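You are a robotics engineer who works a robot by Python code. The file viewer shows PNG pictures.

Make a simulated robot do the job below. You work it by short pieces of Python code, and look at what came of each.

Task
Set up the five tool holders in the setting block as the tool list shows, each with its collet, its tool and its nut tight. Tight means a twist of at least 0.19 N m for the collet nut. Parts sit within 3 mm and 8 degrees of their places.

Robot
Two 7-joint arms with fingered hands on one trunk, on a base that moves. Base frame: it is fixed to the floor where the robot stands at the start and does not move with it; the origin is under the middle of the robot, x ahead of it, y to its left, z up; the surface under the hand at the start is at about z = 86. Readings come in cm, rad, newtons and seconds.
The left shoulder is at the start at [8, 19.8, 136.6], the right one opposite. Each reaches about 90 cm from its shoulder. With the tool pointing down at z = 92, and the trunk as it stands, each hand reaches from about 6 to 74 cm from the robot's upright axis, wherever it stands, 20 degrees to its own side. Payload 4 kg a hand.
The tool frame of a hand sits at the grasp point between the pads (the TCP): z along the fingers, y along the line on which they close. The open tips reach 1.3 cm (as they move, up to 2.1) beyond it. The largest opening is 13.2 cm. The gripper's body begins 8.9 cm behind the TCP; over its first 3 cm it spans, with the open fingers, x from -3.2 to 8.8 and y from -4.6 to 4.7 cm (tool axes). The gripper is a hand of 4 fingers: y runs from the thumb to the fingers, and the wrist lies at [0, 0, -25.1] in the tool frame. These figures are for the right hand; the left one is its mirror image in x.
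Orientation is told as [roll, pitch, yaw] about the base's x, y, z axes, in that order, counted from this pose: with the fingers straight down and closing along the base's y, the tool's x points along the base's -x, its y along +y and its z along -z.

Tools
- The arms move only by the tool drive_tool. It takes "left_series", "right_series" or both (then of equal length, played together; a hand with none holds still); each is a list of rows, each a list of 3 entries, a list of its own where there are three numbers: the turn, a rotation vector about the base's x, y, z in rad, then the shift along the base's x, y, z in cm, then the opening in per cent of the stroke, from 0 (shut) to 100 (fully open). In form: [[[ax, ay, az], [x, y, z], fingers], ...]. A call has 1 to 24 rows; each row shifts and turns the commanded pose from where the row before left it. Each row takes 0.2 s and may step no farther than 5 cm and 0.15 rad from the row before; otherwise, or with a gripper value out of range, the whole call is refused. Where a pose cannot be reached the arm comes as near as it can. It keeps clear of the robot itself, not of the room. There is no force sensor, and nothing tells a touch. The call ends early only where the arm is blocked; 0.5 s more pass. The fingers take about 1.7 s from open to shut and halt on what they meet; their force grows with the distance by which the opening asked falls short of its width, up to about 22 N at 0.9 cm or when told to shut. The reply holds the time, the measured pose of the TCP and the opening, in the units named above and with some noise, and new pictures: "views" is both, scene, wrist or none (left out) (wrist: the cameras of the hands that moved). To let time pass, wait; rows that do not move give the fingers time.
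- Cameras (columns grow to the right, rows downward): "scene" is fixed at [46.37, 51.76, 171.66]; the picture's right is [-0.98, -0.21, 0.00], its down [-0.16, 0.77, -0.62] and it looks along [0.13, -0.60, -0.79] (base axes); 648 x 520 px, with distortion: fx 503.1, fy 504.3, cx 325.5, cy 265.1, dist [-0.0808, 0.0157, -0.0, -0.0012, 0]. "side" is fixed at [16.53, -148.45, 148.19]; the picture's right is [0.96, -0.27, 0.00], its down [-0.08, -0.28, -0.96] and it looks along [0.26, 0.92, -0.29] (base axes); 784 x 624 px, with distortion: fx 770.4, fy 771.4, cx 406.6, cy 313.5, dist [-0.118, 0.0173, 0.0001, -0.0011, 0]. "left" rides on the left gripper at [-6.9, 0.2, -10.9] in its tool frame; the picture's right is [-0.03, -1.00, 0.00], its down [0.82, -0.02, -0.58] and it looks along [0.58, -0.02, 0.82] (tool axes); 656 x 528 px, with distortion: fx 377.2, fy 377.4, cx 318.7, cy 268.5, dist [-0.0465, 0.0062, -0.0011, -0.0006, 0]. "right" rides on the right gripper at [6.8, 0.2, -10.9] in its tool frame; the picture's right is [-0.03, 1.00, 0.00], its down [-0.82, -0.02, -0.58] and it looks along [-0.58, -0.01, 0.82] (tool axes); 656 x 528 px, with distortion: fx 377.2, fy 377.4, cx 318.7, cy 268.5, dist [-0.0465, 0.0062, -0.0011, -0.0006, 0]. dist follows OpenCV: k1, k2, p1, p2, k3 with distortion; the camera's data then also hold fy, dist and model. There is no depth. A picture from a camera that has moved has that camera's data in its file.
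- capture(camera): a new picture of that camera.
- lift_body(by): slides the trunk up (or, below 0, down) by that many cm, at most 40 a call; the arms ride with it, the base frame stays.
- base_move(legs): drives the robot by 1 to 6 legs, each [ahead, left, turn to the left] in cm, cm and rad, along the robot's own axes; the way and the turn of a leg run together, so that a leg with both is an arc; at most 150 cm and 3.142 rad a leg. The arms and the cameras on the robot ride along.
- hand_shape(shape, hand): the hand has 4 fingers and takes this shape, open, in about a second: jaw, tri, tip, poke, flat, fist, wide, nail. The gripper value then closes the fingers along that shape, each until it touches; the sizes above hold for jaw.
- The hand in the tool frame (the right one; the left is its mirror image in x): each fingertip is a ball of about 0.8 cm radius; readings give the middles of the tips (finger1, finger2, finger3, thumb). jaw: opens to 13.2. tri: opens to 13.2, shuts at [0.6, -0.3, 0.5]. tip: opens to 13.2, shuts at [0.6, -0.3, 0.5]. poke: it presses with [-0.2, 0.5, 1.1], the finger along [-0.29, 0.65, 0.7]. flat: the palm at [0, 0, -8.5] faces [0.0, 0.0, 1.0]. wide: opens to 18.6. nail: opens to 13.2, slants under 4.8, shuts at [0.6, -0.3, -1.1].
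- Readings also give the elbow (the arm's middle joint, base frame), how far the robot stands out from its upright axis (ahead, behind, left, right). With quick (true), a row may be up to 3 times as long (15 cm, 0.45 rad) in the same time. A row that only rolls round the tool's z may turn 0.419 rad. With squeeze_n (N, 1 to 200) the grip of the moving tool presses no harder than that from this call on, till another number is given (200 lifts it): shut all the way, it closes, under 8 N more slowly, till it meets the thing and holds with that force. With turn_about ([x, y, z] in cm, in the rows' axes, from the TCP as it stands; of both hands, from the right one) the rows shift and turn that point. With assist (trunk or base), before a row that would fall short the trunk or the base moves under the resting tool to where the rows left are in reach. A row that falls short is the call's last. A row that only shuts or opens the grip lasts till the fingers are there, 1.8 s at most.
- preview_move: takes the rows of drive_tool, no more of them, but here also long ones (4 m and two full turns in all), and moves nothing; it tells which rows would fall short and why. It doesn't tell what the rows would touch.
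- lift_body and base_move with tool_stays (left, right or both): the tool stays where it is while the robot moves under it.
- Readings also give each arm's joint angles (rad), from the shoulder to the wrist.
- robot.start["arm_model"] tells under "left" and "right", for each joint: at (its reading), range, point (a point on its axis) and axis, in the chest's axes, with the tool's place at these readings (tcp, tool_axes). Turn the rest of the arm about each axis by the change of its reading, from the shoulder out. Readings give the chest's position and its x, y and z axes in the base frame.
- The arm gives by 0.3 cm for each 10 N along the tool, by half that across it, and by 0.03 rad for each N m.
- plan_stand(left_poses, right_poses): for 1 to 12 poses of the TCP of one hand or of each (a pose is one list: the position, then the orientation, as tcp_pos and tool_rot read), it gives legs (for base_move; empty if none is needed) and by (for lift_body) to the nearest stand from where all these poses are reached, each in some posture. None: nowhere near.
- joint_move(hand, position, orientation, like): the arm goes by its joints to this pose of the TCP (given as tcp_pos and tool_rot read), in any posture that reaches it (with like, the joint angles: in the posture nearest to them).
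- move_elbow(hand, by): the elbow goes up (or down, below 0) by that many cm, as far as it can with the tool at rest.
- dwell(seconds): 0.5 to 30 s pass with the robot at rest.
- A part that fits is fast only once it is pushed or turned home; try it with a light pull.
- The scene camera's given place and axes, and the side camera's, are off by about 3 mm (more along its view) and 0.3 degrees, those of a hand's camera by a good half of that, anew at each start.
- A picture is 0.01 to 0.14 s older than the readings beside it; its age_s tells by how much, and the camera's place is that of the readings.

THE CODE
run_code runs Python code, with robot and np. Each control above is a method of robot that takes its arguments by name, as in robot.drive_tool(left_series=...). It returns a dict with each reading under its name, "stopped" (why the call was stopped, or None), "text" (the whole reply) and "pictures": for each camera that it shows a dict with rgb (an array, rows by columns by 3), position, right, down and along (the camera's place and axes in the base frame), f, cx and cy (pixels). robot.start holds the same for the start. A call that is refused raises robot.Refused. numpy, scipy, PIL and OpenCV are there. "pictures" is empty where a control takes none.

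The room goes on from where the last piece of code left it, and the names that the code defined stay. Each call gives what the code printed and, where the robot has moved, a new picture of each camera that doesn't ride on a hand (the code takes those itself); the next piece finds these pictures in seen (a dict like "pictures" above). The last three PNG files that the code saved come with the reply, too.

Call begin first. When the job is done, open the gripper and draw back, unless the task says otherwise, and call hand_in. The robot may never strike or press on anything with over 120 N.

Request:
begin()

```text
The code runs in /workdir/runs/start0.
time_s: 0.0
left_tcp_pos: [36.16, 14.04, 98.74]
left_tool_rot: [0.0, -0.001, 0.0]
left_grip_width: 13.17
left_shape: jaw
left_fingertips: [[-1.75, 7.37, 0.52], [1.81, 7.44, 0.5], [1.77, -7.42, 0.48], [-1.81, -7.44, 0.51]]
left_joint angles: [-0.197, -0.887, 1.487, 1.412, 2.0, 2.693, -2.517]
left_elbow: [7.39, 19.68, 114.04]
right_tcp_pos: [47.68, -23.38, 98.63]
right_tool_rot: [-0.002, 0.0, 0.0]
right_grip_width: 13.19
right_shape: jaw
right_fingertips: [[1.73, 7.37, 0.48], [-1.69, 7.41, 0.48], [-1.82, -7.39, 0.51], [1.87, -7.43, 0.44]]
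right_joint angles: [0.091, -0.267, 1.164, 1.166, 1.847, 2.861, 0.185]
right_elbow: [18.74, -20.74, 112.72]
trunk travel left (down, up): [-77.5, 6.5]
robot x, y, heading: [-0.14, 0.02, -0.0]
stands out: [52.8, 27.5, 28.6, 31.6]
chest position: [0.2, -0.13, 136.56]
chest axes: [[1.0, 0.0, -0.0014], [0.0, 1.0, 0.0002], [0.0014, -0.0002, 1.0]]
at 0 s; pictures: scene, side
```

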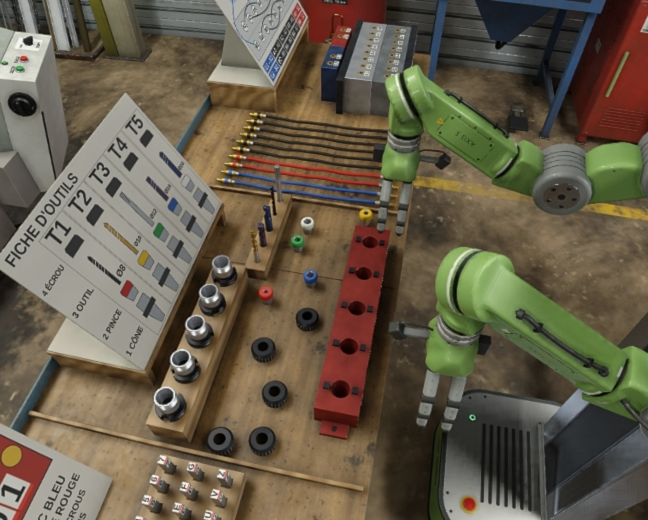

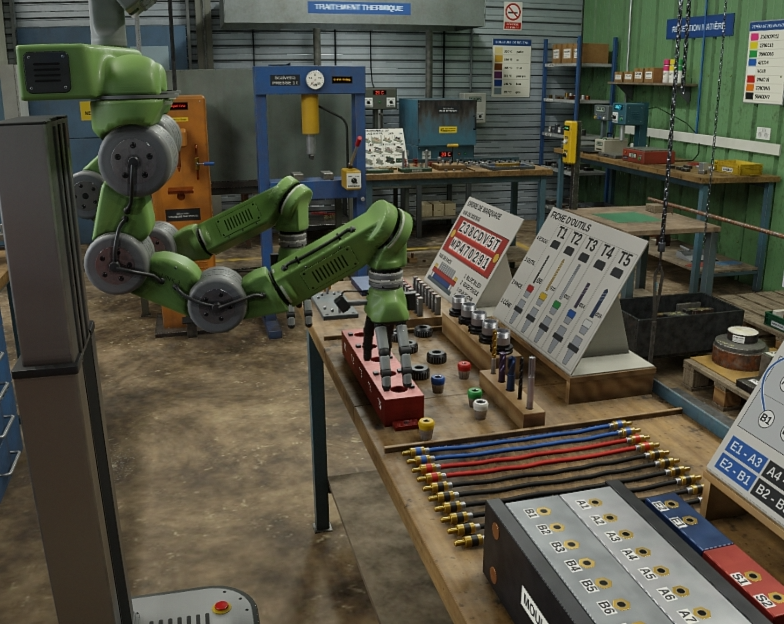

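```python
import cv2, numpy as np, json
from PIL import Image
print(robot.start.keys())
print(robot.start['arm_model'])
P={}
for c in ['scene','side','left','right']:
    r=robot.capture(camera=c)
    P[c]=r['pictures'][c]
    print(c,{k:v for k,v in P[c].items() if k!='rgb'})
print(r['text'])
def save(img,name,s=1,box=None):
    if isinstance(img,dict): img=img['rgb']
    if box is not None: img=img[box[1]:box[3],box[0]:box[2]]
    if s!=1: img=cv2.resize(img,None,fx=s,fy=s,interpolation=cv2.INTER_CUBIC)
    Image.fromarray(img).save(name)
save(P['scene'],'a.png',3,(0,80,430,480))
save(P['left'],'l.png',1.5)
save(P['right'],'r.png',1.5)
```

```text
dict_keys(['stopped', 'text', 'time_s', 'left_tcp_pos', 'left_tool_rot', 'left_grip_width', 'left_shape', 'left_fingertips', 'left_joint angles', 'left_elbow', 'right_tcp_pos', 'right_tool_rot', 'right_grip_width', 'right_shape', 'right_fingertips', 'right_joint angles', 'right_elbow', 'trunk travel left (down, up)', 'robot x, y, heading', 'stands out', 'chest position', 'chest axes', 'pictures', 'arm_model'])
{'left': {'at': [-0.19652, -0.88733, 1.48685, 1.41162, 2.00015, 2.69234, -2.51607], 'range': [[-1.8675, 1.8675], [-1.15192, 2.16421], [-0.45379, 1.65806], [0.03491, 2.56563], [-2.86234, 2.86234], [-2.86234, 2.86234], [-3.00197, 3.00197]], 'point': [[7.79, 19.78, 10.03], [7.81, 19.78, 0.02], [-4.95, 22.32, -10.6], [7.28, 19.88, -22.42], [17.45, 17.86, -21.5], [35.84, 14.19, -12.62], [35.86, 14.19, -19.62]], 'axis': [[-0.0014, 0.0002, 1.0], [-0.1953, -0.9807, -0.0001], [-0.1953, -0.9807, -0.0001], [-0.1953, -0.9807, -0.0001], [-0.8865, 0.1766, -0.4277], [-0.7033, 0.5075, 0.4978], [-0.0025, 0.0011, 1.0]], 'slides': [False, False, False, False, False, False, False], 'tcp': [35.9, 14.17, -37.76], 'tool_axes': [[-1.0, -0.0002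, -0.0025], [-0.0002, 1.0, -0.0011], [0.0025, -0.0011, -1.0]]}, 'right': {'at': [0.09111, -0.26756, 1.16361, 1.16518, 1.84673, 2.86042, 0.18483], 'range': [[-1.8675, 1.8675], [-1.15192, 2.16421], [-0.45379, 1.65806], [0.03491, 2.56563], [-2.86234, 2.86234], [-2.86234, 2.86234], [-3.00197, 3.00197]], 'point': [[7.79, -19.73, 10.03], [7.81, -19.73, 0.03], [3.41, -19.33, -16.17], [18.72, -20.73, -23.83], [28.98, -21.67, -22.4], [47.2, -23.33, -12.6], [47.21, -23.33, -19.6]], 'axis': [[0.0014, -0.0002, -1.0], [-0.091, -0.9959, 0.0], [-0.091, -0.9959, 0.0], [-0.091, -0.9959, 0.0], [0.8778, -0.0802, 0.4722], [0.8523, 0.1591, -0.4983], [0.0022, 0.0, -1.0]], 'slides': [False, False, False, False, False, False, False], 'tcp': [47.25, -23.33, -37.73], 'tool_axes': [[-1.0, 0.0002, -0.0022], [0.0002, 1.0, 0.0], [0.0022, 0.0, -1.0]]}}
scene {'position': array([ 46.37,  51.76, 171.66]), 'right': array([-0.9786, -0.206 ,  0.    ]), 'down': array([-0.1623,  0.771 , -0.6158]), 'along': array([ 0.1268, -0.6026, -0.7879]), 'f': 503.1, 'cx': 325.5, 'cy': 265.1, 'fy': 504.3, 'dist': array([-0.0808,  0.0157, -0.    , -0.0012,  0.    ]), 'model': 'radial', 'age_s': 0.034}
side {'position': array([  16.53, -148.45,  148.19]), 'right': array([ 0.9638, -0.2667,  0.    ]), 'down': array([-0.0781, -0.2823, -0.9561]), 'along': array([ 0.255 ,  0.9215, -0.2929]), 'f': 770.4, 'cx': 406.6, 'cy': 313.5, 'fy': 771.4, 'dist': array([-1.18e-01,  1.73e-02,  1.00e-04, -1.10e-03,  0.00e+00]), 'model': 'radial', 'age_s': 0.097}
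left {'position': array([ 43.05,  14.28, 109.53]), 'right': array([ 2.590e-02, -9.997e-01,  4.000e-04]), 'down': array([-0.8163, -0.021 ,  0.5772]), 'along': array([-0.577 , -0.0152, -0.8166]), 'f': 377.2, 'cx': 318.7, 'cy': 268.5, 'fy': 377.4, 'dist': array([-0.0465,  0.0062, -0.0011, -0.0006,  0.    ]), 'model': 'radial', 'age_s': 0.045}
right {'position': array([ 40.7 , -23.2 , 109.59]), 'right': array([0.0257, 0.9997, 0.001 ]), 'down': array([ 0.8156, -0.0215,  0.5781]), 'along': array([ 0.578, -0.014, -0.816]), 'f': 377.2, 'cx': 318.7, 'cy': 268.5, 'fy': 377.4, 'dist': array([-0.0465,  0.0062, -0.0011, -0.0006,  0.    ]), 'model': 'radial', 'age_s': 0.028}
taken
at 0 s; pictures: a.png, l.png, r.png
```

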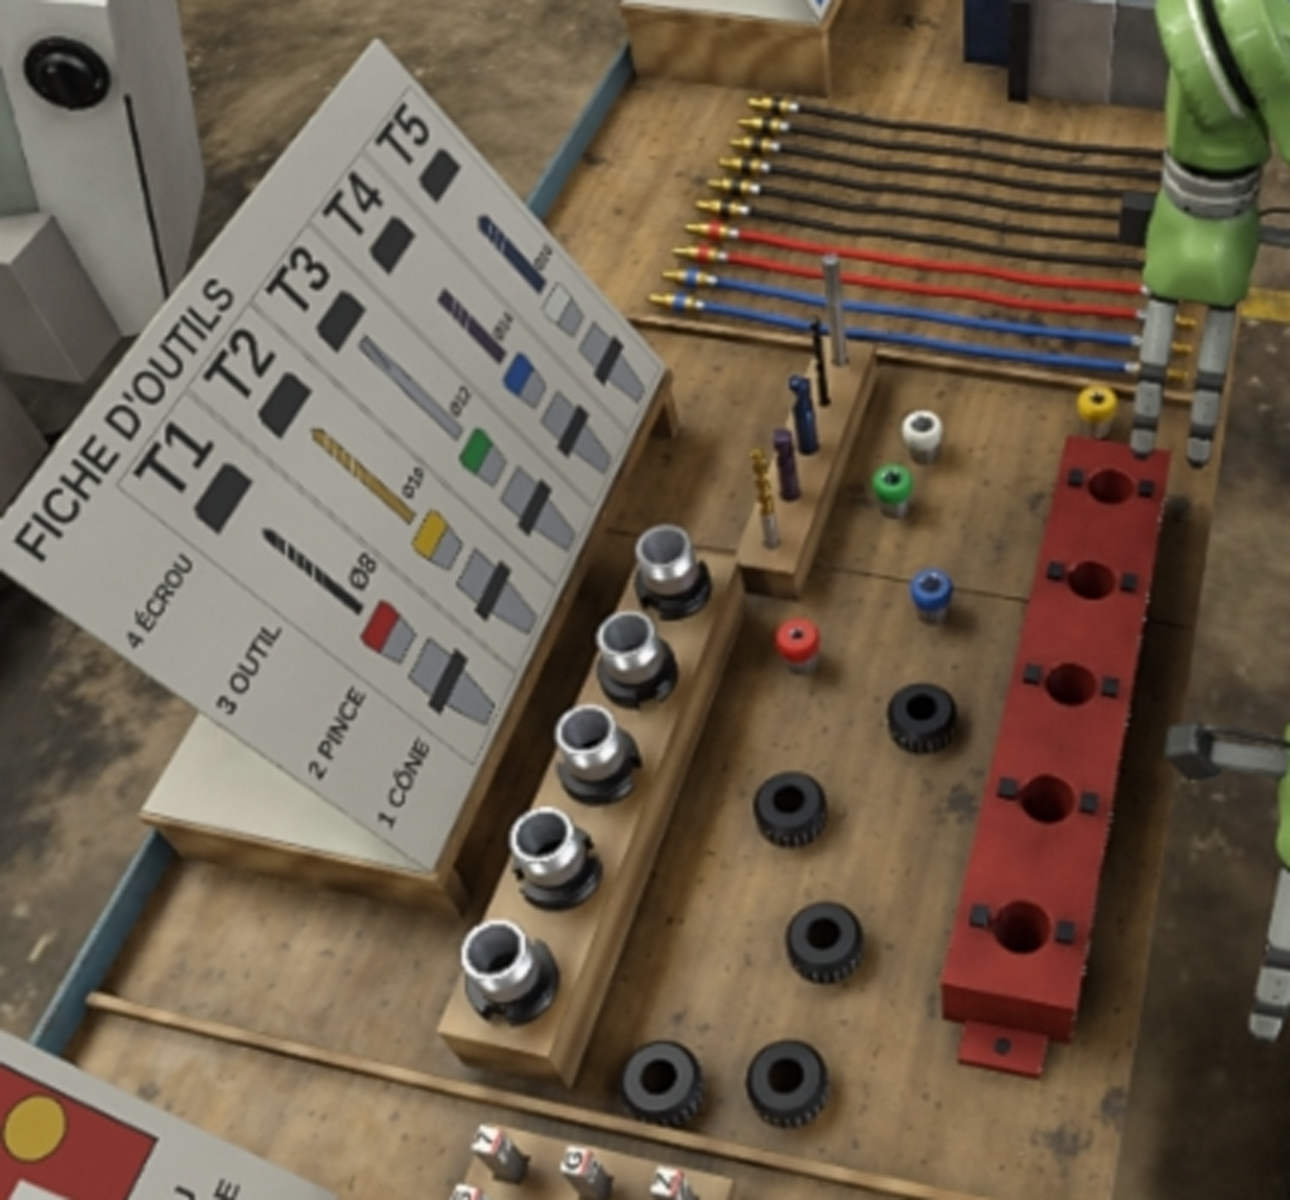

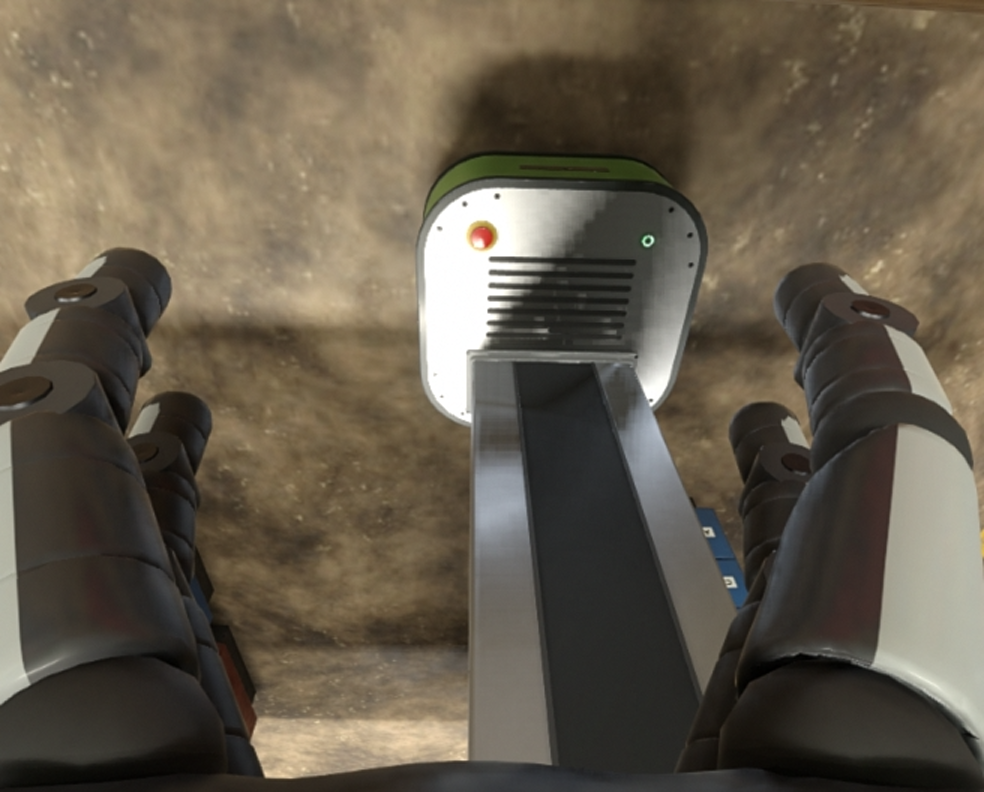

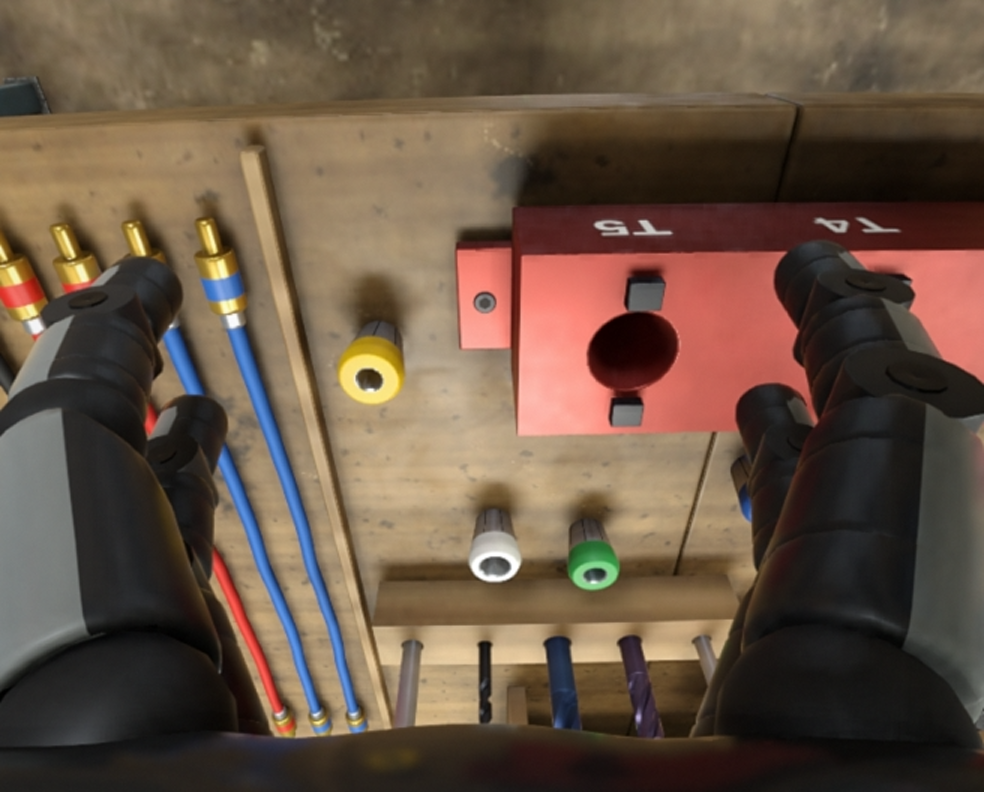

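```python
from scipy.spatial.transform import Rotation as Rot
from scipy.optimize import least_squares
import pickle, time
def K(p): return np.array([[p['f'],0,p['cx']],[0,p['fy'],p['cy']],[0,0,1.]])
def Rc(p):
    M=np.array([p['right'],p['down'],p['along']],float)
    U,S,V=np.linalg.svd(M); return U@V
def proj(p,X):
    X=np.atleast_2d(np.array(X,float))
    Xc=(X-p['position'])@Rc(p).T
    x=Xc[:,0]/Xc[:,2]; y=Xc[:,1]/Xc[:,2]
    k1,k2,p1,p2,k3=p['dist']; r2=x*x+y*y
    d=1+k1*r2+k2*r2*r2+k3*r2**3
    xd=x*d+2*p1*x*y+p2*(r2+2*x*x); yd=y*d+p1*(r2+2*y*y)+2*p2*x*y
    return np.stack([xd*p['f']+p['cx'],yd*p['fy']+p['cy']],1)
def ray(p,uv):
    uv=np.atleast_2d(np.array(uv,float))
    n=cv2.undistortPointsIter(uv.reshape(-1,1,2),K(p),np.array(p['dist'],float),None,None,(cv2.TERM_CRITERIA_COUNT|cv2.TERM_CRITERIA_EPS,50,1e-9)).reshape(-1,2)
    d=np.c_[n,np.ones(len(n))]@Rc(p)
    return d/np.linalg.norm(d,axis=1,keepdims=True)
def onz(p,uv,z):
    d=ray(p,uv); t=(z-p['position'][2])/d[:,2]
    return np.squeeze(p['position']+d*t[:,None])
def tri(obs):
    A=np.zeros((3,3));b=np.zeros(3)
    for p,uv in obs:
        d=ray(p,uv)[0]; M=np.eye(3)-np.outer(d,d); A+=M;b+=M@p['position']
    X=np.linalg.solve(A,b)
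    return X,[np.round(proj(p,X)[0]-uv,1).tolist() for p,uv in obs]
np.set_printoptions(precision=3,suppress=True,linewidth=160)
S=P['scene']
def sc(u,v): return (u/3,v/3+80)
for n,uv,z in [('T1',(1022,926),92),('T2',(1048,798),92),('T3',(1070,684),92),('T4',(1091,580),92),('T5',(1111,486),92),
 ('h1',(495,948),96),('h2',(542,833),96),('h3',(586,728),96),('h4',(626,634),96),('h5',(664,548),96),
 ('n1',(660,1074),88),('n2',(786,1074),88),('n3',(823,933),88),('n4',(789,798),88),('n5',(922,708),88),
 ('red',(797,634),90),('blue',(932,585),90),('green',(893,480),90),('white',(922,426),90),('yellow',(1098,400),90),
 ('gold',(770,545),89),('purple',(790,497),89),('blueT',(808,450),89),('black',(825,403),89),('silver',(841,362),89)]:
    print(n,onz(S,sc(*uv),z))
print(tri([(S,sc(1111,486)),(P['right'],(633/1.5,351/1.5))]))
print(tri([(S,sc(1098,400)),(P['right'],(369/1.5,378/1.5))]))
print(tri([(S,sc(922,426)),(P['right'],(494/1.5,566/1.5))]))
save(P['side'],'b.png',4,(330,190,660,450))
```

```text
T1 [51.214 16.235 92.   ]
T2 [51.24   7.893 92.   ]
T3 [51.328 -0.351 92.   ]
T4 [51.35  -8.701 92.   ]
T5 [ 51.295 -17.064  92.   ]
h1 [78.246 25.205 96.   ]
h2 [78.314 18.201 96.   ]
h3 [78.336 11.182 96.   ]
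h4 [78.333  4.309 96.   ]
h5 [78.253 -2.563 96.   ]
n1 [69.594 27.436 88.   ]
n2 [62.684 25.921 88.   ]
n3 [62.887 17.321 88.   ]
n4 [67.365  9.044 88.   ]
n5 [60.716  0.855 88.   ]
red [69.759 -1.812 90.   ]
blue [61.936 -7.586 90.   ]
green [ 66.757 -16.134  90.   ]
white [ 65.923 -21.665  90.   ]
yellow [ 53.65  -26.957  90.   ]
gold [73.999 -9.377 89.   ]
purple [ 73.858 -13.886  89.   ]
blueT [ 73.829 -18.508  89.   ]
black [ 73.876 -23.361  89.   ]
silver [ 73.832 -27.832  89.   ]
(array([ 51.373, -17.666,  91.34 ]), [[-0.2, -0.1], [0.3, -0.7]])
(array([ 53.838, -28.207,  88.83 ]), [[-0.3, -0.4], [0.9, -1.6]])
(array([ 66.309, -22.82 ,  88.992]), [[-0.4, -0.9], [1.4, -2.2]])
at 0 s; pictures: b.png
```

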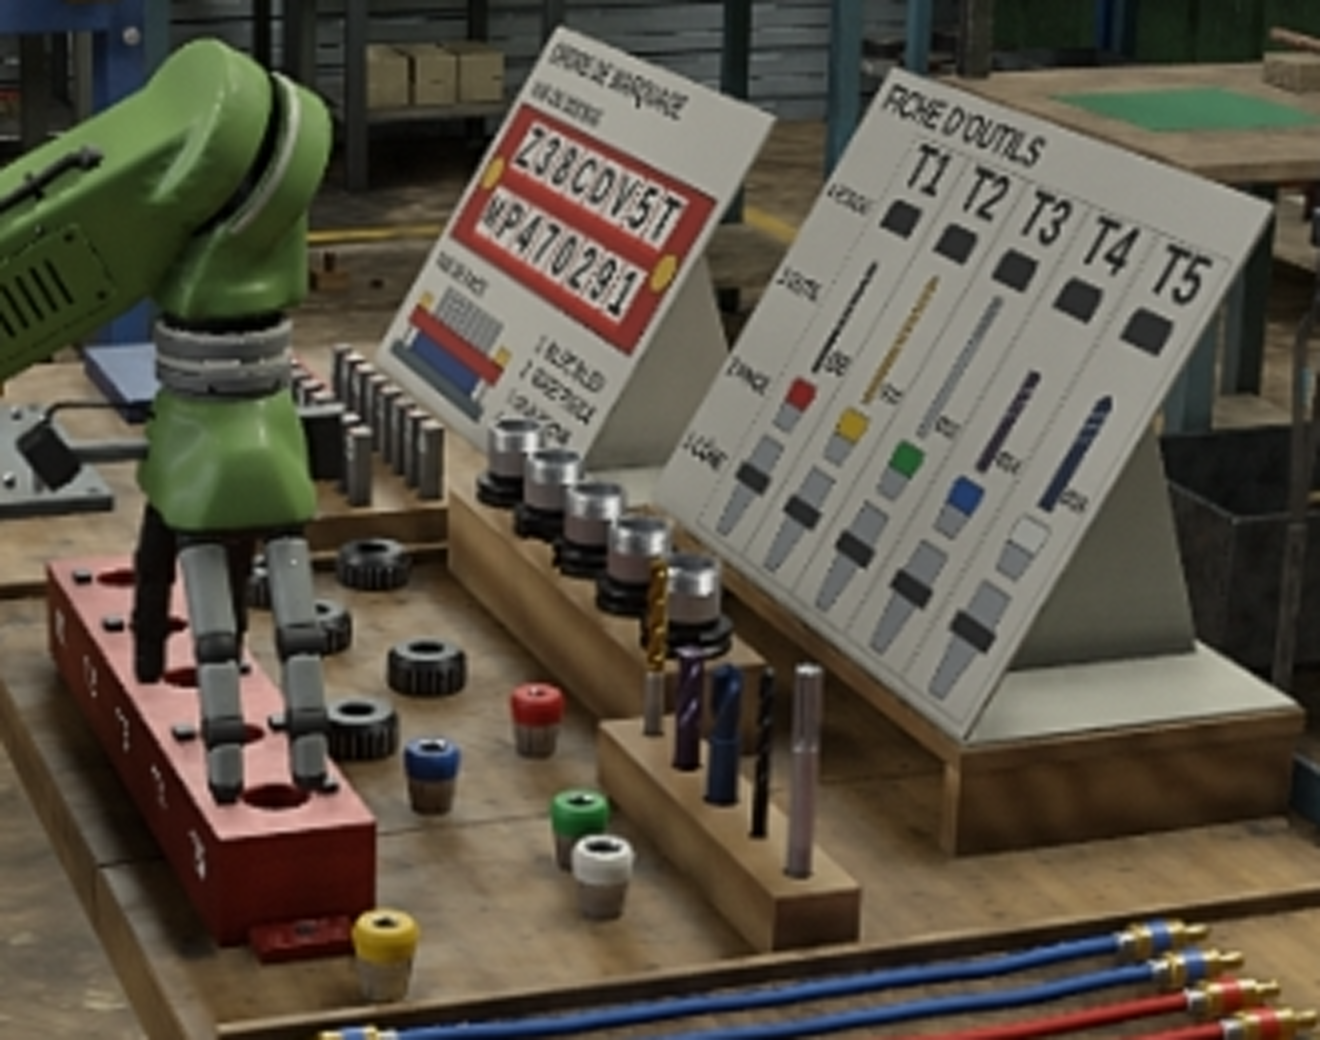

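```python
R0=np.diag([-1.,1,-1])
def Rof(rpy): return Rot.from_euler('xyz',rpy).as_matrix()@R0
def rpyof(R): return Rot.from_matrix(R@R0.T).as_euler('xyz')
last=robot.start
def upd(r):
    global last
    last=r; return r
def pos(h,r=None): return np.array((r or last)[h+'_tcp_pos'],float)
def rot(h,r=None): return Rof((r or last)[h+'_tool_rot'])
cmd={h:dict(p=pos(h),R=rot(h),g=100) for h in ['left','right']}
def sync(h):
    cmd[h]['p']=pos(h); cmd[h]['R']=rot(h)
def st(h,r=None):
    r=r or last
    print(h,'t',r['time_s'],'p',r[h+'_tcp_pos'],'r',r[h+'_tool_rot'],'w',r[h+'_grip_width'],'q',r[h+'_joint angles'],'cmd',cmd[h]['p'],'stop',r['stopped'])
def mkrows(h,p=None,R=None,g=None,step=3.0,astep=0.12,n=None):
    c=cmd[h]
    p=c['p'] if p is None else np.array(p,float)
    if R is None: R=c['R']
    elif np.shape(R)==(3,): R=Rof(R)
    g=c['g'] if g is None else g
    dp=p-c['p']; rv=Rot.from_matrix(R@c['R'].T).as_rotvec()
    if n is None: n=int(max(1,np.ceil(np.linalg.norm(dp)/step),np.ceil(np.linalg.norm(rv)/astep)))
    return [[(rv/n).tolist(),(dp/n).tolist(),float(g)] for i in range(n)],p,R,g
def play(h,rows,verbose=False,**kw):
    for i in range(0,len(rows),24):
        ch=rows[i:i+24]
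        r=upd(robot.drive_tool(**{h+'_series':ch},views='none',**kw))
        for row in ch:
            cmd[h]['p']=cmd[h]['p']+np.array(row[1]); cmd[h]['R']=Rot.from_rotvec(row[0]).as_matrix()@cmd[h]['R']; cmd[h]['g']=row[2]
        if verbose: print(r['text'])
        if r['stopped']:
            print('STOPPED',r['stopped']); print(r['text']); sync(h); return r
    return r
def go(h,p=None,R=None,g=None,step=3.0,astep=0.12,n=None,verbose=False,**kw):
    rows,p,R,g=mkrows(h,p,R,g,step,astep,n)
    return play(h,rows,verbose,**kw)
def rel(h,d,**kw): return go(h,cmd[h]['p']+np.array(d,float),**kw)
def cap(c):
    r=robot.capture(camera=c); p=r['pictures'][c]
    return p
r=rel('right',[0,0,12],verbose=True)
r=rel('left',[-8,8,12]); st('left')
print(robot.plan_stand(right_poses=[[78.3,25,96,0,0,0],[78.3,25,108,0,0,0],[74,-28,110,0,0,0],[53.8,-28,88,0,0,0],[51.3,16,110,0,0,0],[69.6,27.5,87,0,0,0]])['text'])
r=robot.capture(camera='right'); print(r.keys())
```

```text
time_s: 1.7
left_tcp_pos: [36.17, 14.05, 98.72]
left_tool_rot: [0.0, 0.0, 0.0]
left_grip_width: 13.17
left_shape: jaw
left_fingertips: [[-1.75, 7.37, 0.52], [1.81, 7.44, 0.5], [1.77, -7.42, 0.48], [-1.81, -7.44, 0.51]]
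left_joint angles: [-0.195, -0.887, 1.489, 1.408, 2.0, 2.693, -2.517]
left_elbow: [7.54, 19.73, 114.27]
right_tcp_pos: [47.33, -23.44, 105.7]
right_tool_rot: [-0.002, 0.002, 0.0]
right_grip_width: 13.19
right_shape: jaw
right_fingertips: [[1.73, 7.37, 0.48], [-1.69, 7.41, 0.48], [-1.82, -7.39, 0.51], [1.87, -7.43, 0.44]]
right_joint angles: [0.093, -0.38, 1.66, 0.785, 1.827, 2.88, 0.166]
right_elbow: [18.85, -20.65, 119.59]
right hand out of reach, approached as far as the arm can: row 3 (row 3: joint 3, 6 at its end (1 is at the shoulder); short by 2.0 cm and 0.0 rad)
right joints allow a turn about the tool's z of: [2.793, -3.142]
trunk travel left (down, up): [-77.5, 6.5]
robot x, y, heading: [-0.14, 0.02, -0.0]
stands out: [52.7, 27.5, 28.6, 31.7]
chest position: [0.21, -0.13, 136.56]
chest axes: [[1.0, 0.0, -0.0015], [0.0, 1.0, 0.0002], [0.0015, -0.0002, 1.0]]
left t 3.4 p [33.35, 17.06, 102.77] r [-0.002, -0.004, 0.0] w 13.17 q [-0.103, -1.126, 1.667, 1.52, 1.862, 2.848, -2.749] cmd [ 28.16  22.04 110.74] stop None
legs: None
by: None
dict_keys(['stopped', 'text', 'taken', 'pictures'])
at 3 s; pictures: scene, side
```

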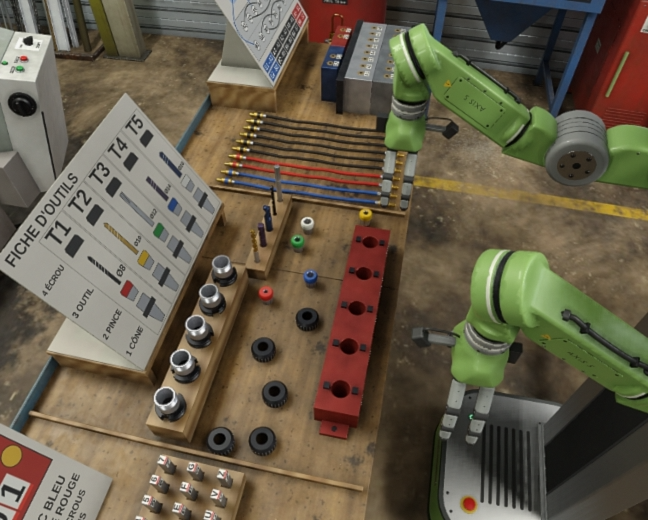

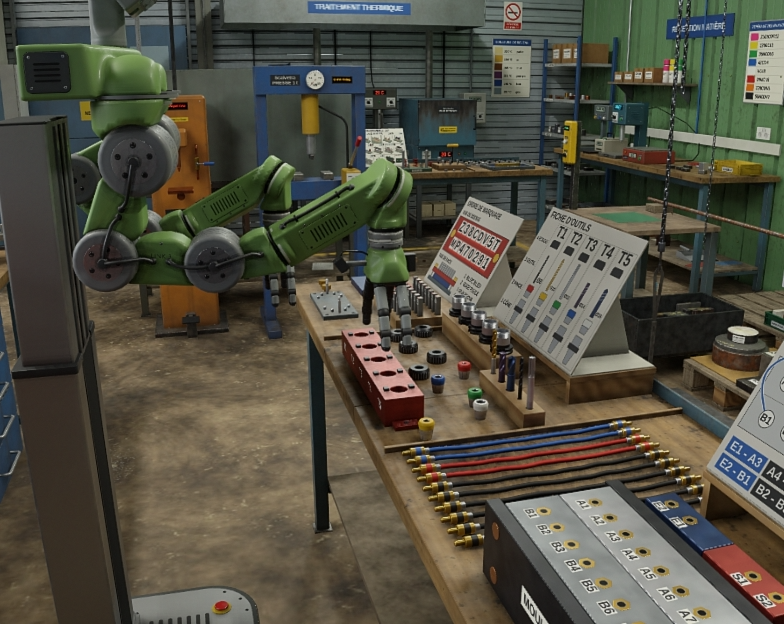

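```python
sync('left');sync('right')
AM=robot.start['arm_model']
def fk(h,q):
    m=AM[h]; R=np.eye(3); t=np.zeros(3); pts=[]
    for i in range(7):
        a=np.array(m['axis'][i]); a=a/np.linalg.norm(a); p=np.array(m['point'][i])
        pts.append(R@p+t)
        Ri=Rot.from_rotvec(a*(q[i]-m['at'][i])).as_matrix()
        t=t+R@(p-Ri@p); R=R@Ri
    return R@np.array(m['tcp'])+t, R@np.array(m['tool_axes']).T, np.array(pts)
def ik(h,p,R,q0,chest):
    m=AM[h]; lo=np.array(m['range'])[:,0]+0.01; hi=np.array(m['range'])[:,1]-0.01
    pt=np.array(p)-chest
    def f(q):
        a,b,_=fk(h,q)
        return np.r_[a-pt,20*Rot.from_matrix(b@R.T).as_rotvec(),0.003*(q-q0)]
    s=least_squares(f,np.clip(q0,lo+1e-4,hi-1e-4),bounds=(lo,hi),max_nfev=60)
    return s.x,np.linalg.norm(s.fun[:6])
print(fk('right',last['right_joint angles'])[0]+last['chest position'],last['right_tcp_pos'])
q0=np.array(robot.start['right_joint angles'])
ch=np.array([0,0,143.])
for x in [25,30,35,40,45,50,55,60,65,70,75]:
    s=''
    for z in [87,92,100,105,110,113,116,120,124,128]:
        q,e=ik('right',[x,-19.8,z],Rof([0,0,0]),q0,ch)
        s+=' %4.1f'%e
    print(x,s)
```

```text
[ 47.383 -23.511 105.841] [47.38, -23.44, 105.65]
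25   0.0  0.0  0.0  0.0  2.8  4.5  6.1  8.3 10.5 12.8
30   0.0  0.0  0.0  0.0  1.7  3.6  5.3  7.5  9.7 11.7
35   0.0  0.0  0.0  0.0  0.7  2.3  3.9  6.0  8.2 10.3
40   0.0  0.0  0.0  0.0  0.6  2.3  4.0  6.2  8.4 10.5
45   0.0  0.0  0.0  0.0  0.0  1.5  3.3  5.6  7.9 10.0
50   0.0  0.0  0.0  0.0  0.0  0.0  1.3  3.8  6.0  7.2
55   0.0  0.0  0.0  0.0  0.0  0.0  0.0  0.0  1.1  2.8
60   0.0  0.0  0.0  0.0  0.0  0.0  0.0  0.0  0.0  0.9
65   0.2  0.0  0.0  0.0  0.0  0.0  0.0  0.0  0.0  0.0
70   3.2  1.8  0.0  0.0  0.0  0.0  0.0  0.0  0.0  0.0
75   6.4  4.9  3.1  2.4  1.9  1.7  1.6  1.6  1.7  2.0
at 3 s; pictures: none, as the robot has not moved
```

```python
def play(h,rows,verbose=False,**kw):
    for i in range(0,len(rows),24):
        ch=rows[i:i+24]
        r=upd(robot.drive_tool(**{h+'_series':ch},views='none',**kw))
        for row in ch:
            cmd[h]['p']=cmd[h]['p']+np.array(row[1]); cmd[h]['R']=Rot.from_rotvec(row[0]).as_matrix()@cmd[h]['R']; cmd[h]['g']=row[2]
        if verbose: print(r['text'])
        bad=r['stopped'] or 'out of reach' in r['text'] or 'short' in r['text']
        if bad:
            print('STOPPED/SHORT',r['stopped']); print(r['text']); sync(h)
            raise RuntimeError('move cut short')
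    return r
r=upd(robot.lift_body(by=6.4)); print(r['text']); sync('left'); sync('right')
for shp in ['tri','tip','jaw']:
    r=upd(robot.hand_shape(shape=shp,hand='right'))
    for g in [100,50,30,20,10,0]:
        r=go('right',g=g)
        print(shp,g,r['right_grip_width'],r['right_fingertips'])
        if g==20: save(cap('right'),shp+'.png')
```

```text
time_s: 4.7
left_tcp_pos: [33.36, 16.96, 109.15]
left_tool_rot: [-0.002, -0.004, 0.0]
left_grip_width: 13.17
left_shape: jaw
left_fingertips: [[-1.75, 7.37, 0.52], [1.81, 7.44, 0.5], [1.77, -7.42, 0.48], [-1.81, -7.44, 0.51]]
left_joint angles: [-0.106, -1.129, 1.677, 1.515, 1.855, 2.854, -2.751]
left_elbow: [4.74, 20.24, 123.06]
right_tcp_pos: [47.52, -23.48, 112.05]
right_tool_rot: [-0.002, 0.0, 0.0]
right_grip_width: 13.19
right_shape: jaw
right_fingertips: [[1.73, 7.37, 0.48], [-1.69, 7.41, 0.48], [-1.82, -7.39, 0.51], [1.87, -7.43, 0.44]]
right_joint angles: [0.093, -0.38, 1.676, 0.768, 1.843, 2.864, 0.182]
right_elbow: [18.78, -20.94, 126.12]
trunk travel left (down, up): [-83.9, 0.1]
robot x, y, heading: [-0.14, 0.02, -0.0]
stands out: [52.8, 27.5, 27.5, 31.7]
chest position: [0.23, -0.06, 142.73]
chest axes: [[1.0, 0.0, -0.0014], [0.0, 1.0, 0.0001], [0.0014, -0.0001, 1.0]]
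tri 100 13.19 [[1.73, 7.37, 0.48], [-1.69, 7.41, 0.48], [-1.82, -7.39, 0.51], [1.87, -7.43, 0.44]]
tri 50 6.55 [[1.79, 4.01, 0.57], [-1.84, 3.95, 0.54], [-1.8, -4.0, 0.56], [1.88, -4.14, 0.55]]
tri 30 3.62 [[1.82, 2.37, 0.41], [-1.76, 2.37, 0.49], [-1.84, -2.4, 0.43], [1.84, -2.52, 0.52]]
tri 20 2.45 [[1.8, 1.58, 0.37], [-1.77, 1.64, 0.37], [-1.81, -1.57, 0.4], [1.79, -1.74, 0.47]]
tri 10 1.29 [[1.78, 1.21, 0.48], [-1.82, 1.23, 0.58], [-1.84, -1.24, 0.5], [1.83, -1.41, 0.53]]
tri 0 0.0 [[1.87, 0.53, 0.56], [-1.79, 0.53, 0.56], [-1.77, -0.51, 0.55], [1.77, -0.5, 0.46]]
tip 100 13.18 [[1.7, 7.25, 0.52], [-1.83, 7.29, 0.48], [-1.8, -7.31, 0.45], [1.78, -7.44, 0.52]]
tip 50 6.65 [[1.85, 4.07, 0.48], [-1.8, 4.11, 0.46], [-1.81, -4.12, 0.51], [1.78, -4.2, 0.51]]
tip 30 3.88 [[1.82, 2.72, 0.47], [-1.82, 2.77, 0.45], [-1.76, -2.72, 0.48], [1.8, -2.67, 0.42]]
tip 20 2.49 [[1.78, 2.14, 0.52], [-1.86, 2.06, 0.49], [-1.81, -2.14, 0.52], [1.8, -2.18, 0.56]]
tip 10 1.23 [[1.78, 1.45, 0.47], [-1.76, 1.54, 0.44], [-1.75, -1.54, 0.48], [1.82, -1.46, 0.64]]
tip 0 0.02 [[1.81, 0.66, 0.48], [-1.83, 0.4, 0.58], [-1.81, -0.67, 0.52], [1.74, -0.52, 0.41]]
jaw 100 13.15 [[1.87, 7.37, 0.47], [-1.82, 7.37, 0.6], [-1.81, -7.37, 0.6], [1.85, -7.35, 0.47]]
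jaw 50 6.57 [[1.76, 3.97, 0.48], [-1.8, 4.18, 0.5], [-1.76, -4.15, 0.56], [1.96, -4.12, 0.5]]
jaw 30 3.85 [[1.79, 2.74, 0.56], [-1.79, 2.66, 0.43], [-1.85, -2.7, 0.5], [1.81, -2.76, 0.46]]
jaw 20 2.64 [[1.83, 2.15, 0.47], [-1.83, 2.14, 0.5], [-1.76, -2.12, 0.47], [1.8, -2.06, 0.55]]
jaw 10 1.3 [[1.85, 1.17, 0.4], [-1.77, 1.11, 0.44], [-1.72, -1.07, 0.33], [1.82, -1.25, 0.41]]
jaw 0 0.01 [[1.71, 0.64, 0.56], [-1.86, 0.59, 0.59], [-1.93, -0.47, 0.47], [1.77, -0.4, 0.47]]
at 27 s; pictures: scene, side, tri.png, tip.png, jaw.png
```

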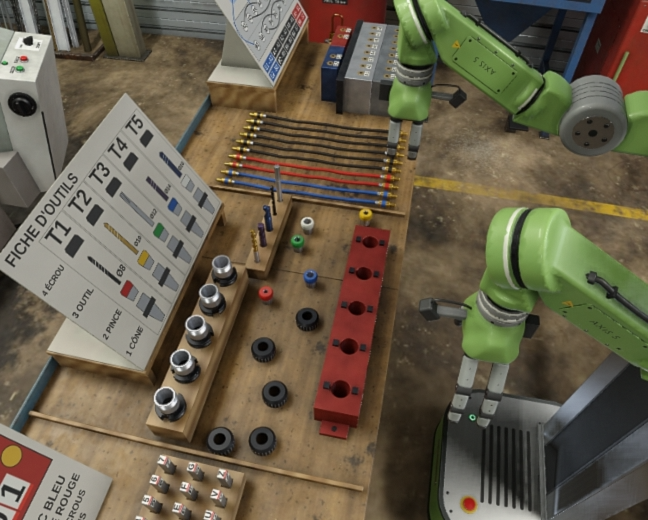

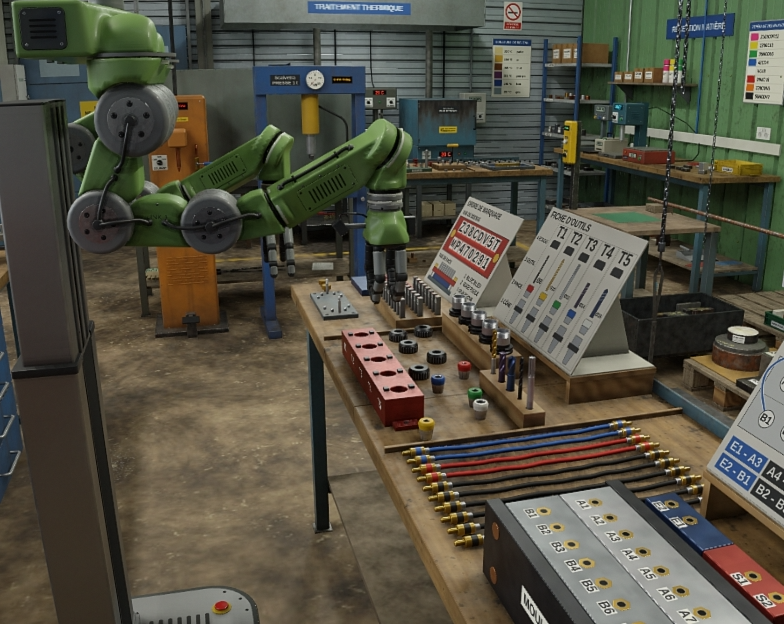

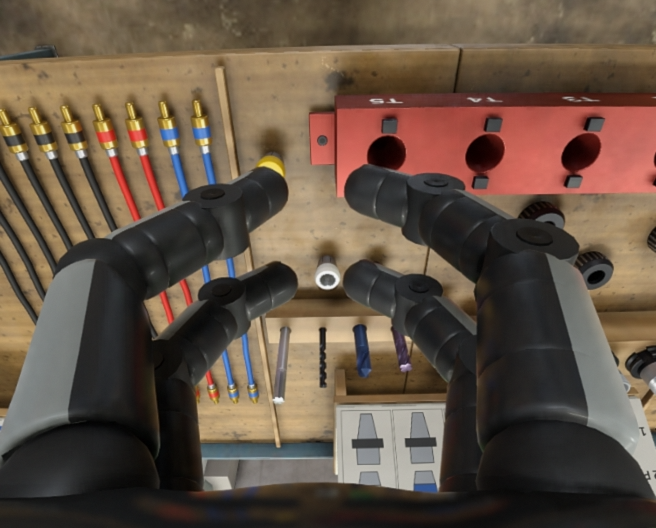

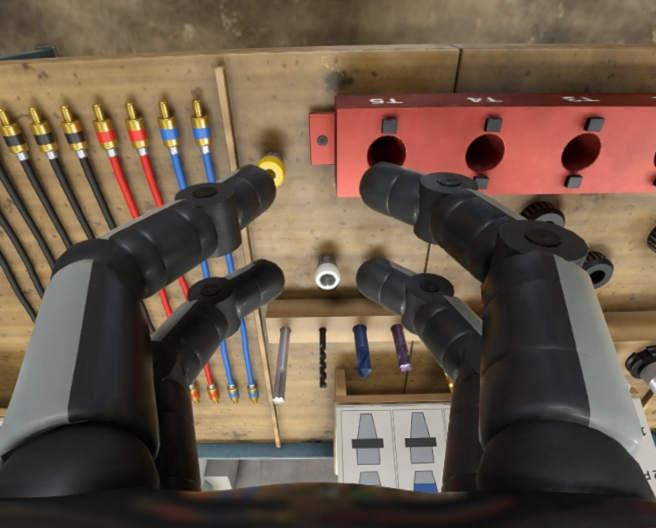

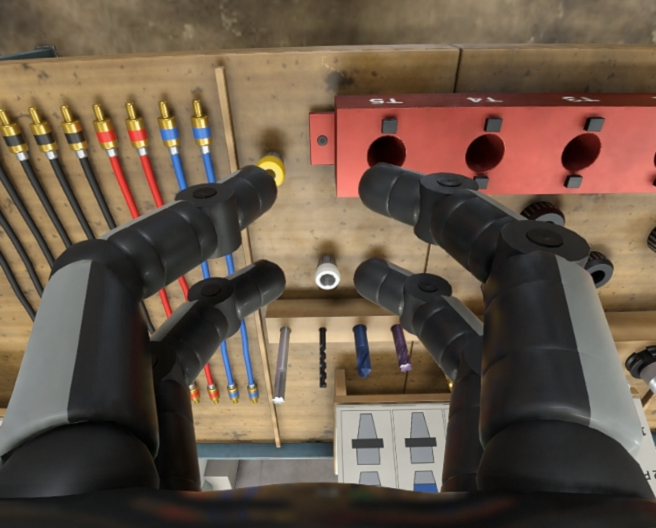

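```python
go('right',g=100)
chest=np.array(last['chest position'])
ql=np.array(last['left_joint angles'])
for yaw in [0,0.8,1.6,2.4,-0.8]:
    print(yaw,ik('left',[28,42,106],Rof([0,0,yaw]),ql,chest))
go('left',[33,19,106],[0,0,0.2])
go('left',[28,42,106],[0,0,1.6]); st('left')
go('right',[50,-15,110],[0,0,0]); st('right')
V=[]  # survey views
def view(h='right'):
    r=upd(robot.dwell(seconds=0.5))
    p=cap(h); p['tcp']=pos(h); p['R']=rot(h); p['hand']=h; p['g']=last[h+'_grip_width']; p['tips']=np.array(last[h+'_fingertips']); p['base']=last['robot x, y, heading']
    V.append(p); return p
p=view(); save(p,'r.png',1.5)
for i in range(5):
    p2=cap('right'); print(p2['position'],p2['along'],p2['right'])
print(p['tcp'],p['position'])
```

```text
0 (array([ 0.732, -1.142,  1.648,  1.393,  2.292,  2.199, -2.992]), np.float64(4.310405107197837))
0.8 (array([ 0.84 , -0.861,  1.559,  1.317,  1.985,  2.708, -2.768]), np.float64(4.8798115960859006e-06))
1.6 (array([ 0.84 , -0.805,  1.478,  1.377,  1.88 ,  2.824, -2.073]), np.float64(5.543426775894689e-05))
2.4 (array([ 0.841, -0.794,  1.462,  1.389,  1.853,  2.852, -1.299]), np.float64(7.607523002771434e-07))
-0.8 (array([ 0.399, -1.142,  1.648,  1.225,  2.187,  1.894, -2.992]), np.float64(13.601320722792167))
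STOPPED/SHORT None
time_s: 30.2
left_tcp_pos: [32.34, 22.28, 106.13]
left_tool_rot: [-0.004, 0.002, 0.39]
left_grip_width: 13.17
left_shape: jaw
left_fingertips: [[-1.75, 7.37, 0.52], [1.81, 7.44, 0.5], [1.77, -7.42, 0.48], [-1.81, -7.44, 0.51]]
left_joint angles: [0.106, -1.056, 1.471, 1.621, 1.93, 2.775, -2.501]
left_elbow: [3.52, 19.38, 120.69]
left hand out of reach, approached as far as the arm can: row 2 (row 2: the arm would meet the robot's body; short by 0.7 cm and 0.052 rad)
right_tcp_pos: [47.59, -23.49, 112.13]
right_tool_rot: [-0.002, -0.002, 0.0]
right_grip_width: 13.14
right_shape: jaw
right_fingertips: [[1.75, 7.39, 0.44], [-1.81, 7.26, 0.57], [-1.82, -7.24, 0.55], [1.88, -7.41, 0.47]]
right_joint angles: [0.093, -0.38, 1.662, 0.78, 1.848, 2.859, 0.187]
right_elbow: [18.67, -20.96, 126.28]
left joints allow a turn about the tool's z of: [0.175, -5.585]
trunk travel left (down, up): [-83.9, 0.1]
robot x, y, heading: [-0.14, 0.02, -0.0]
stands out: [52.7, 27.5, 30.9, 31.7]
chest position: [0.16, 0.0, 142.89]
chest axes: [[1.0, 0.0, -0.0011], [0.0, 1.0, 0.0], [0.0011, 0.0, 1.0]]
Traceback (most recent call last):
  File "code6", line 8, in <module>
    go('left',[28,42,106],[0,0,1.6]); st('left')
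    ~~^^^^^^^^^^^^^^^^^^^^^^^^^^^^^^
  File "code3", line 38, in go
    return play(h,rows,verbose,**kw)
  File "code5", line 12, in play
    raise RuntimeError('move cut short')
RuntimeError: move cut short
at 30 s; pictures: scene, side
```

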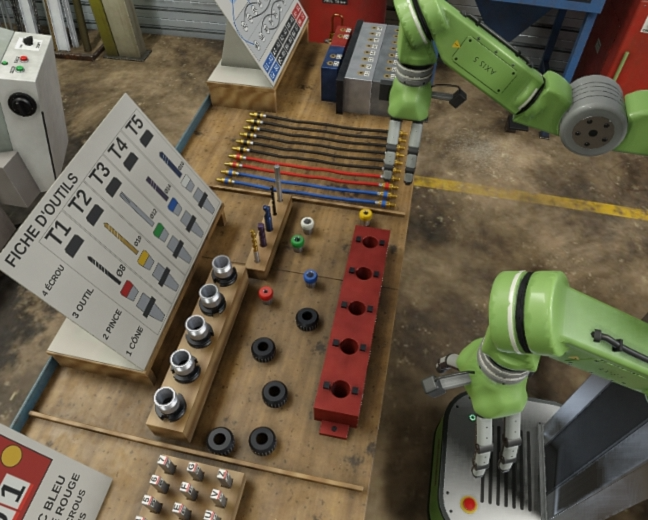

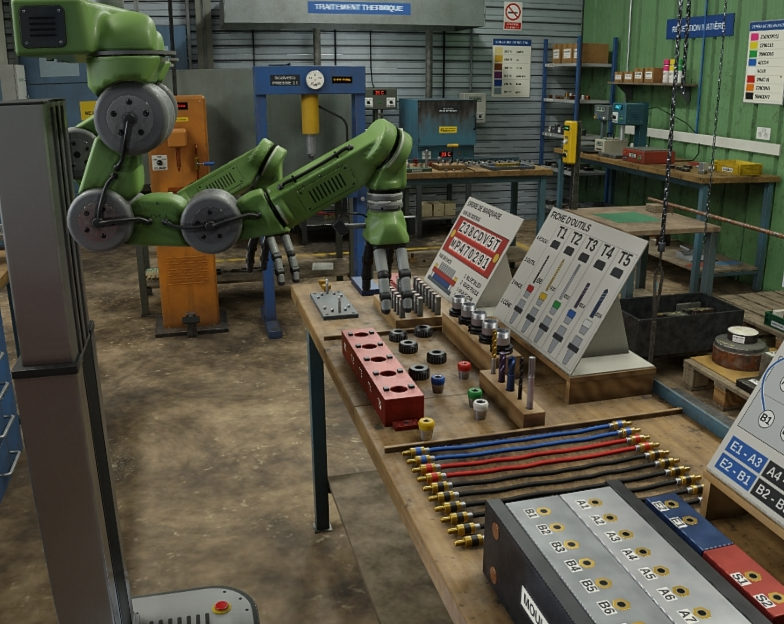

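```python
go('left',[41,24,106],[0,0,0.6])
go('left',[36,45,106],[0,0,1.4])
go('left',[22,57,106],[0,0,2.0]); st('left')
go('right',[50,-15,110],[0,0,0]); st('right')
V=[]  # survey views
def view(h='right'):
    r=upd(robot.dwell(seconds=0.5))
    p=cap(h); p['tcp']=pos(h); p['R']=rot(h); p['hand']=h; p['g']=last[h+'_grip_width']; p['tips']=np.array(last[h+'_fingertips']); p['base']=last['robot x, y, heading']
    V.append(p); return p
p=view(); save(p,'r.png',1.5)
for i in range(5):
    p2=cap('right'); print(p2['position'],p2['along'],p2['right'])
print(p['tcp'],p['position'])
```

```text
left t 36.0 p [22.04, 56.94, 105.77] r [0.009, 0.003, 2.002] w 13.17 q [1.21, -0.363, 1.393, 0.955, 2.039, 2.642, -1.878] cmd [ 22.  57. 106.] stop None
right t 37.9 p [50.1, -15.0, 109.96] r [-0.003, -0.002, 0.0] w 13.14 q [-0.11, -0.22, 1.426, 0.843, 1.895, 2.806, 0.435] cmd [ 50. -15. 110.] stop None
[ 43.28 -14.89 120.84] [ 0.579 -0.017 -0.815] [ 0.026  1.    -0.002]
[ 43.28 -14.89 120.84] [ 0.579 -0.017 -0.815] [ 0.026  1.    -0.002]
[ 43.28 -14.89 120.84] [ 0.579 -0.017 -0.815] [ 0.026  1.    -0.002]
[ 43.28 -14.89 120.84] [ 0.579 -0.017 -0.815] [ 0.026  1.    -0.002]
[ 43.28 -14.89 120.84] [ 0.579 -0.017 -0.815] [ 0.026  1.    -0.002]
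[ 50.08 -15.02 109.97] [ 43.28 -14.89 120.84]
at 38 s; pictures: scene, side, r.png
```

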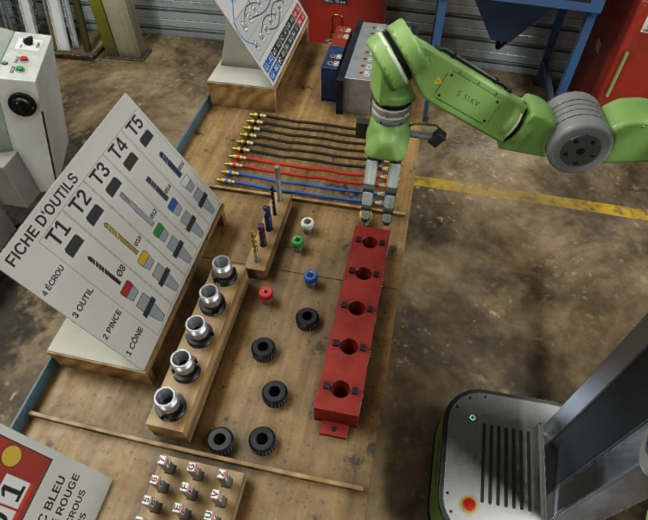

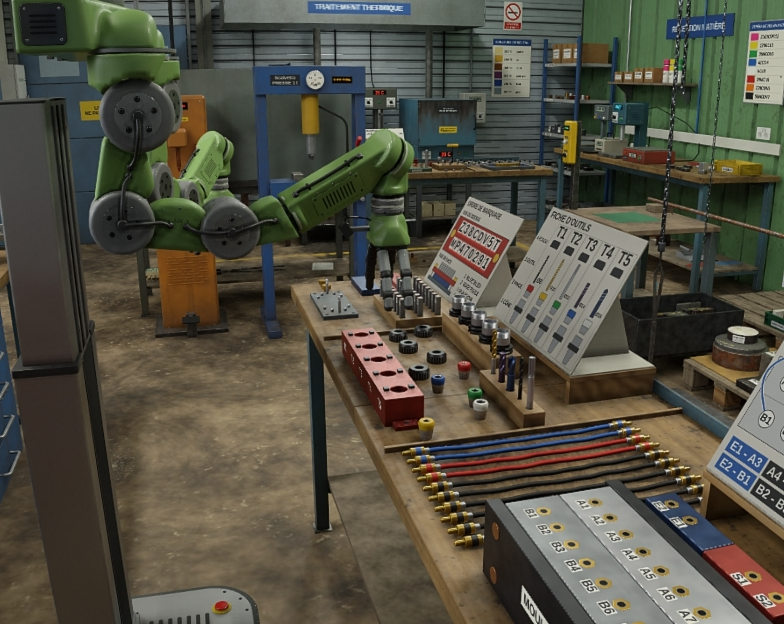

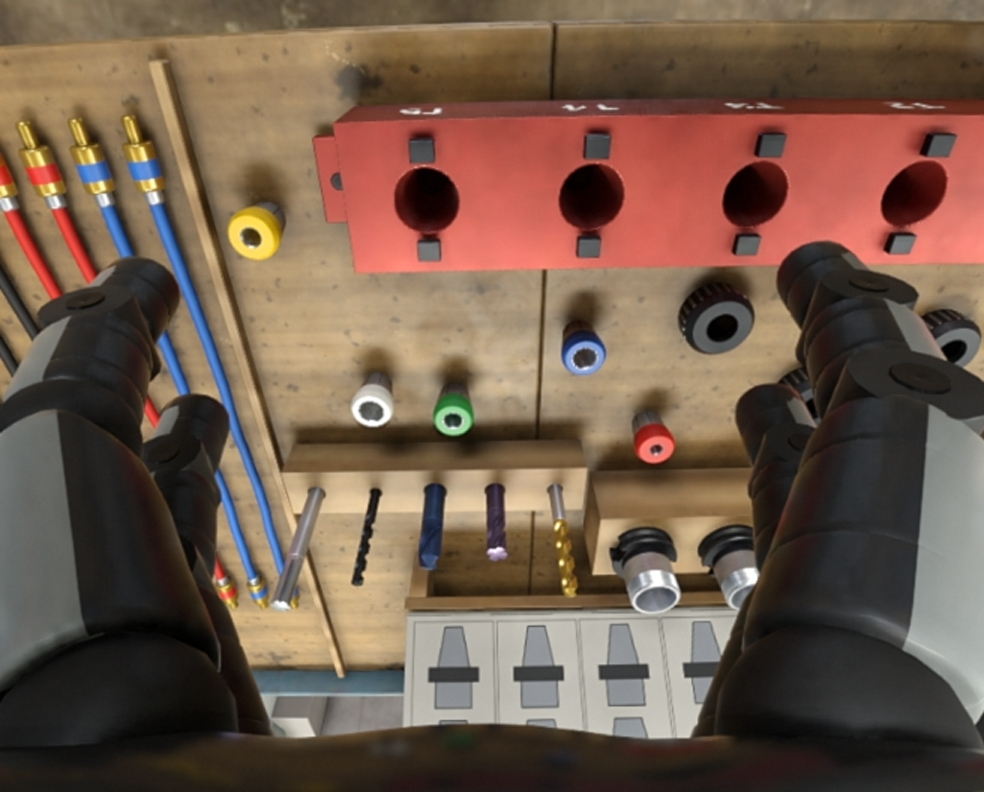

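```python
for p_,r_ in [([50,-2,108],[0,0,0]),([50,-8,100],[0,0,0.6]),([55,-8,108],[0,0,1.3]),([60,-15,112],[0,0.3,0.3]),([58,-8,108],[0,0,-0.7]),([56,-5,106],[0,0,-1.4]),([52,-10,108],[0,0,0])]:
    go('right',p_,r_); view()
st('right')
print(len(V))
r=upd(robot.base_move(legs=[[14,20,0]])); print(r['text']); sync('left'); sync('right')
p=view(); save(p,'r.png',1.5)
```

```text
right t 55.3 p [52.04, -10.14, 108.01] r [-0.001, -0.004, -0.002] w 13.14 q [-0.216, -0.101, 1.339, 0.74, 2.079, 2.595, 0.726] cmd [ 52. -10. 108.] stop None
8
time_s: 57.7
left_tcp_pos: [36.36, 76.99, 105.77]
left_tool_rot: [0.008, 0.001, 1.998]
left_grip_width: 13.17
left_shape: jaw
left_fingertips: [[-1.75, 7.37, 0.52], [1.81, 7.44, 0.5], [1.77, -7.42, 0.48], [-1.81, -7.44, 0.51]]
left_joint angles: [1.208, -0.365, 1.393, 0.962, 2.039, 2.641, -1.878]
left_elbow: [25.92, 49.49, 121.76]
right_tcp_pos: [66.25, 10.03, 108.16]
right_tool_rot: [-0.005, -0.002, -0.004]
right_grip_width: 13.14
right_shape: jaw
right_fingertips: [[1.75, 7.39, 0.44], [-1.81, 7.26, 0.57], [-1.82, -7.24, 0.55], [1.88, -7.41, 0.47]]
right_joint angles: [-0.218, -0.098, 1.337, 0.738, 2.077, 2.597, 0.726]
right_elbow: [36.85, 3.48, 124.46]
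trunk travel left (down, up): [-84.2, -0.2]
robot x, y, heading: [13.8, 19.98, -0.007]
stands out: [58.3, 27.5, 66.0, 27.5]
chest position: [14.47, 20.45, 143.3]
chest axes: [[1.0, -0.003, -0.0029], [0.003, 1.0, -0.0028], [0.0029, 0.0028, 1.0]]
at 58 s; pictures: scene, side, r.png
```

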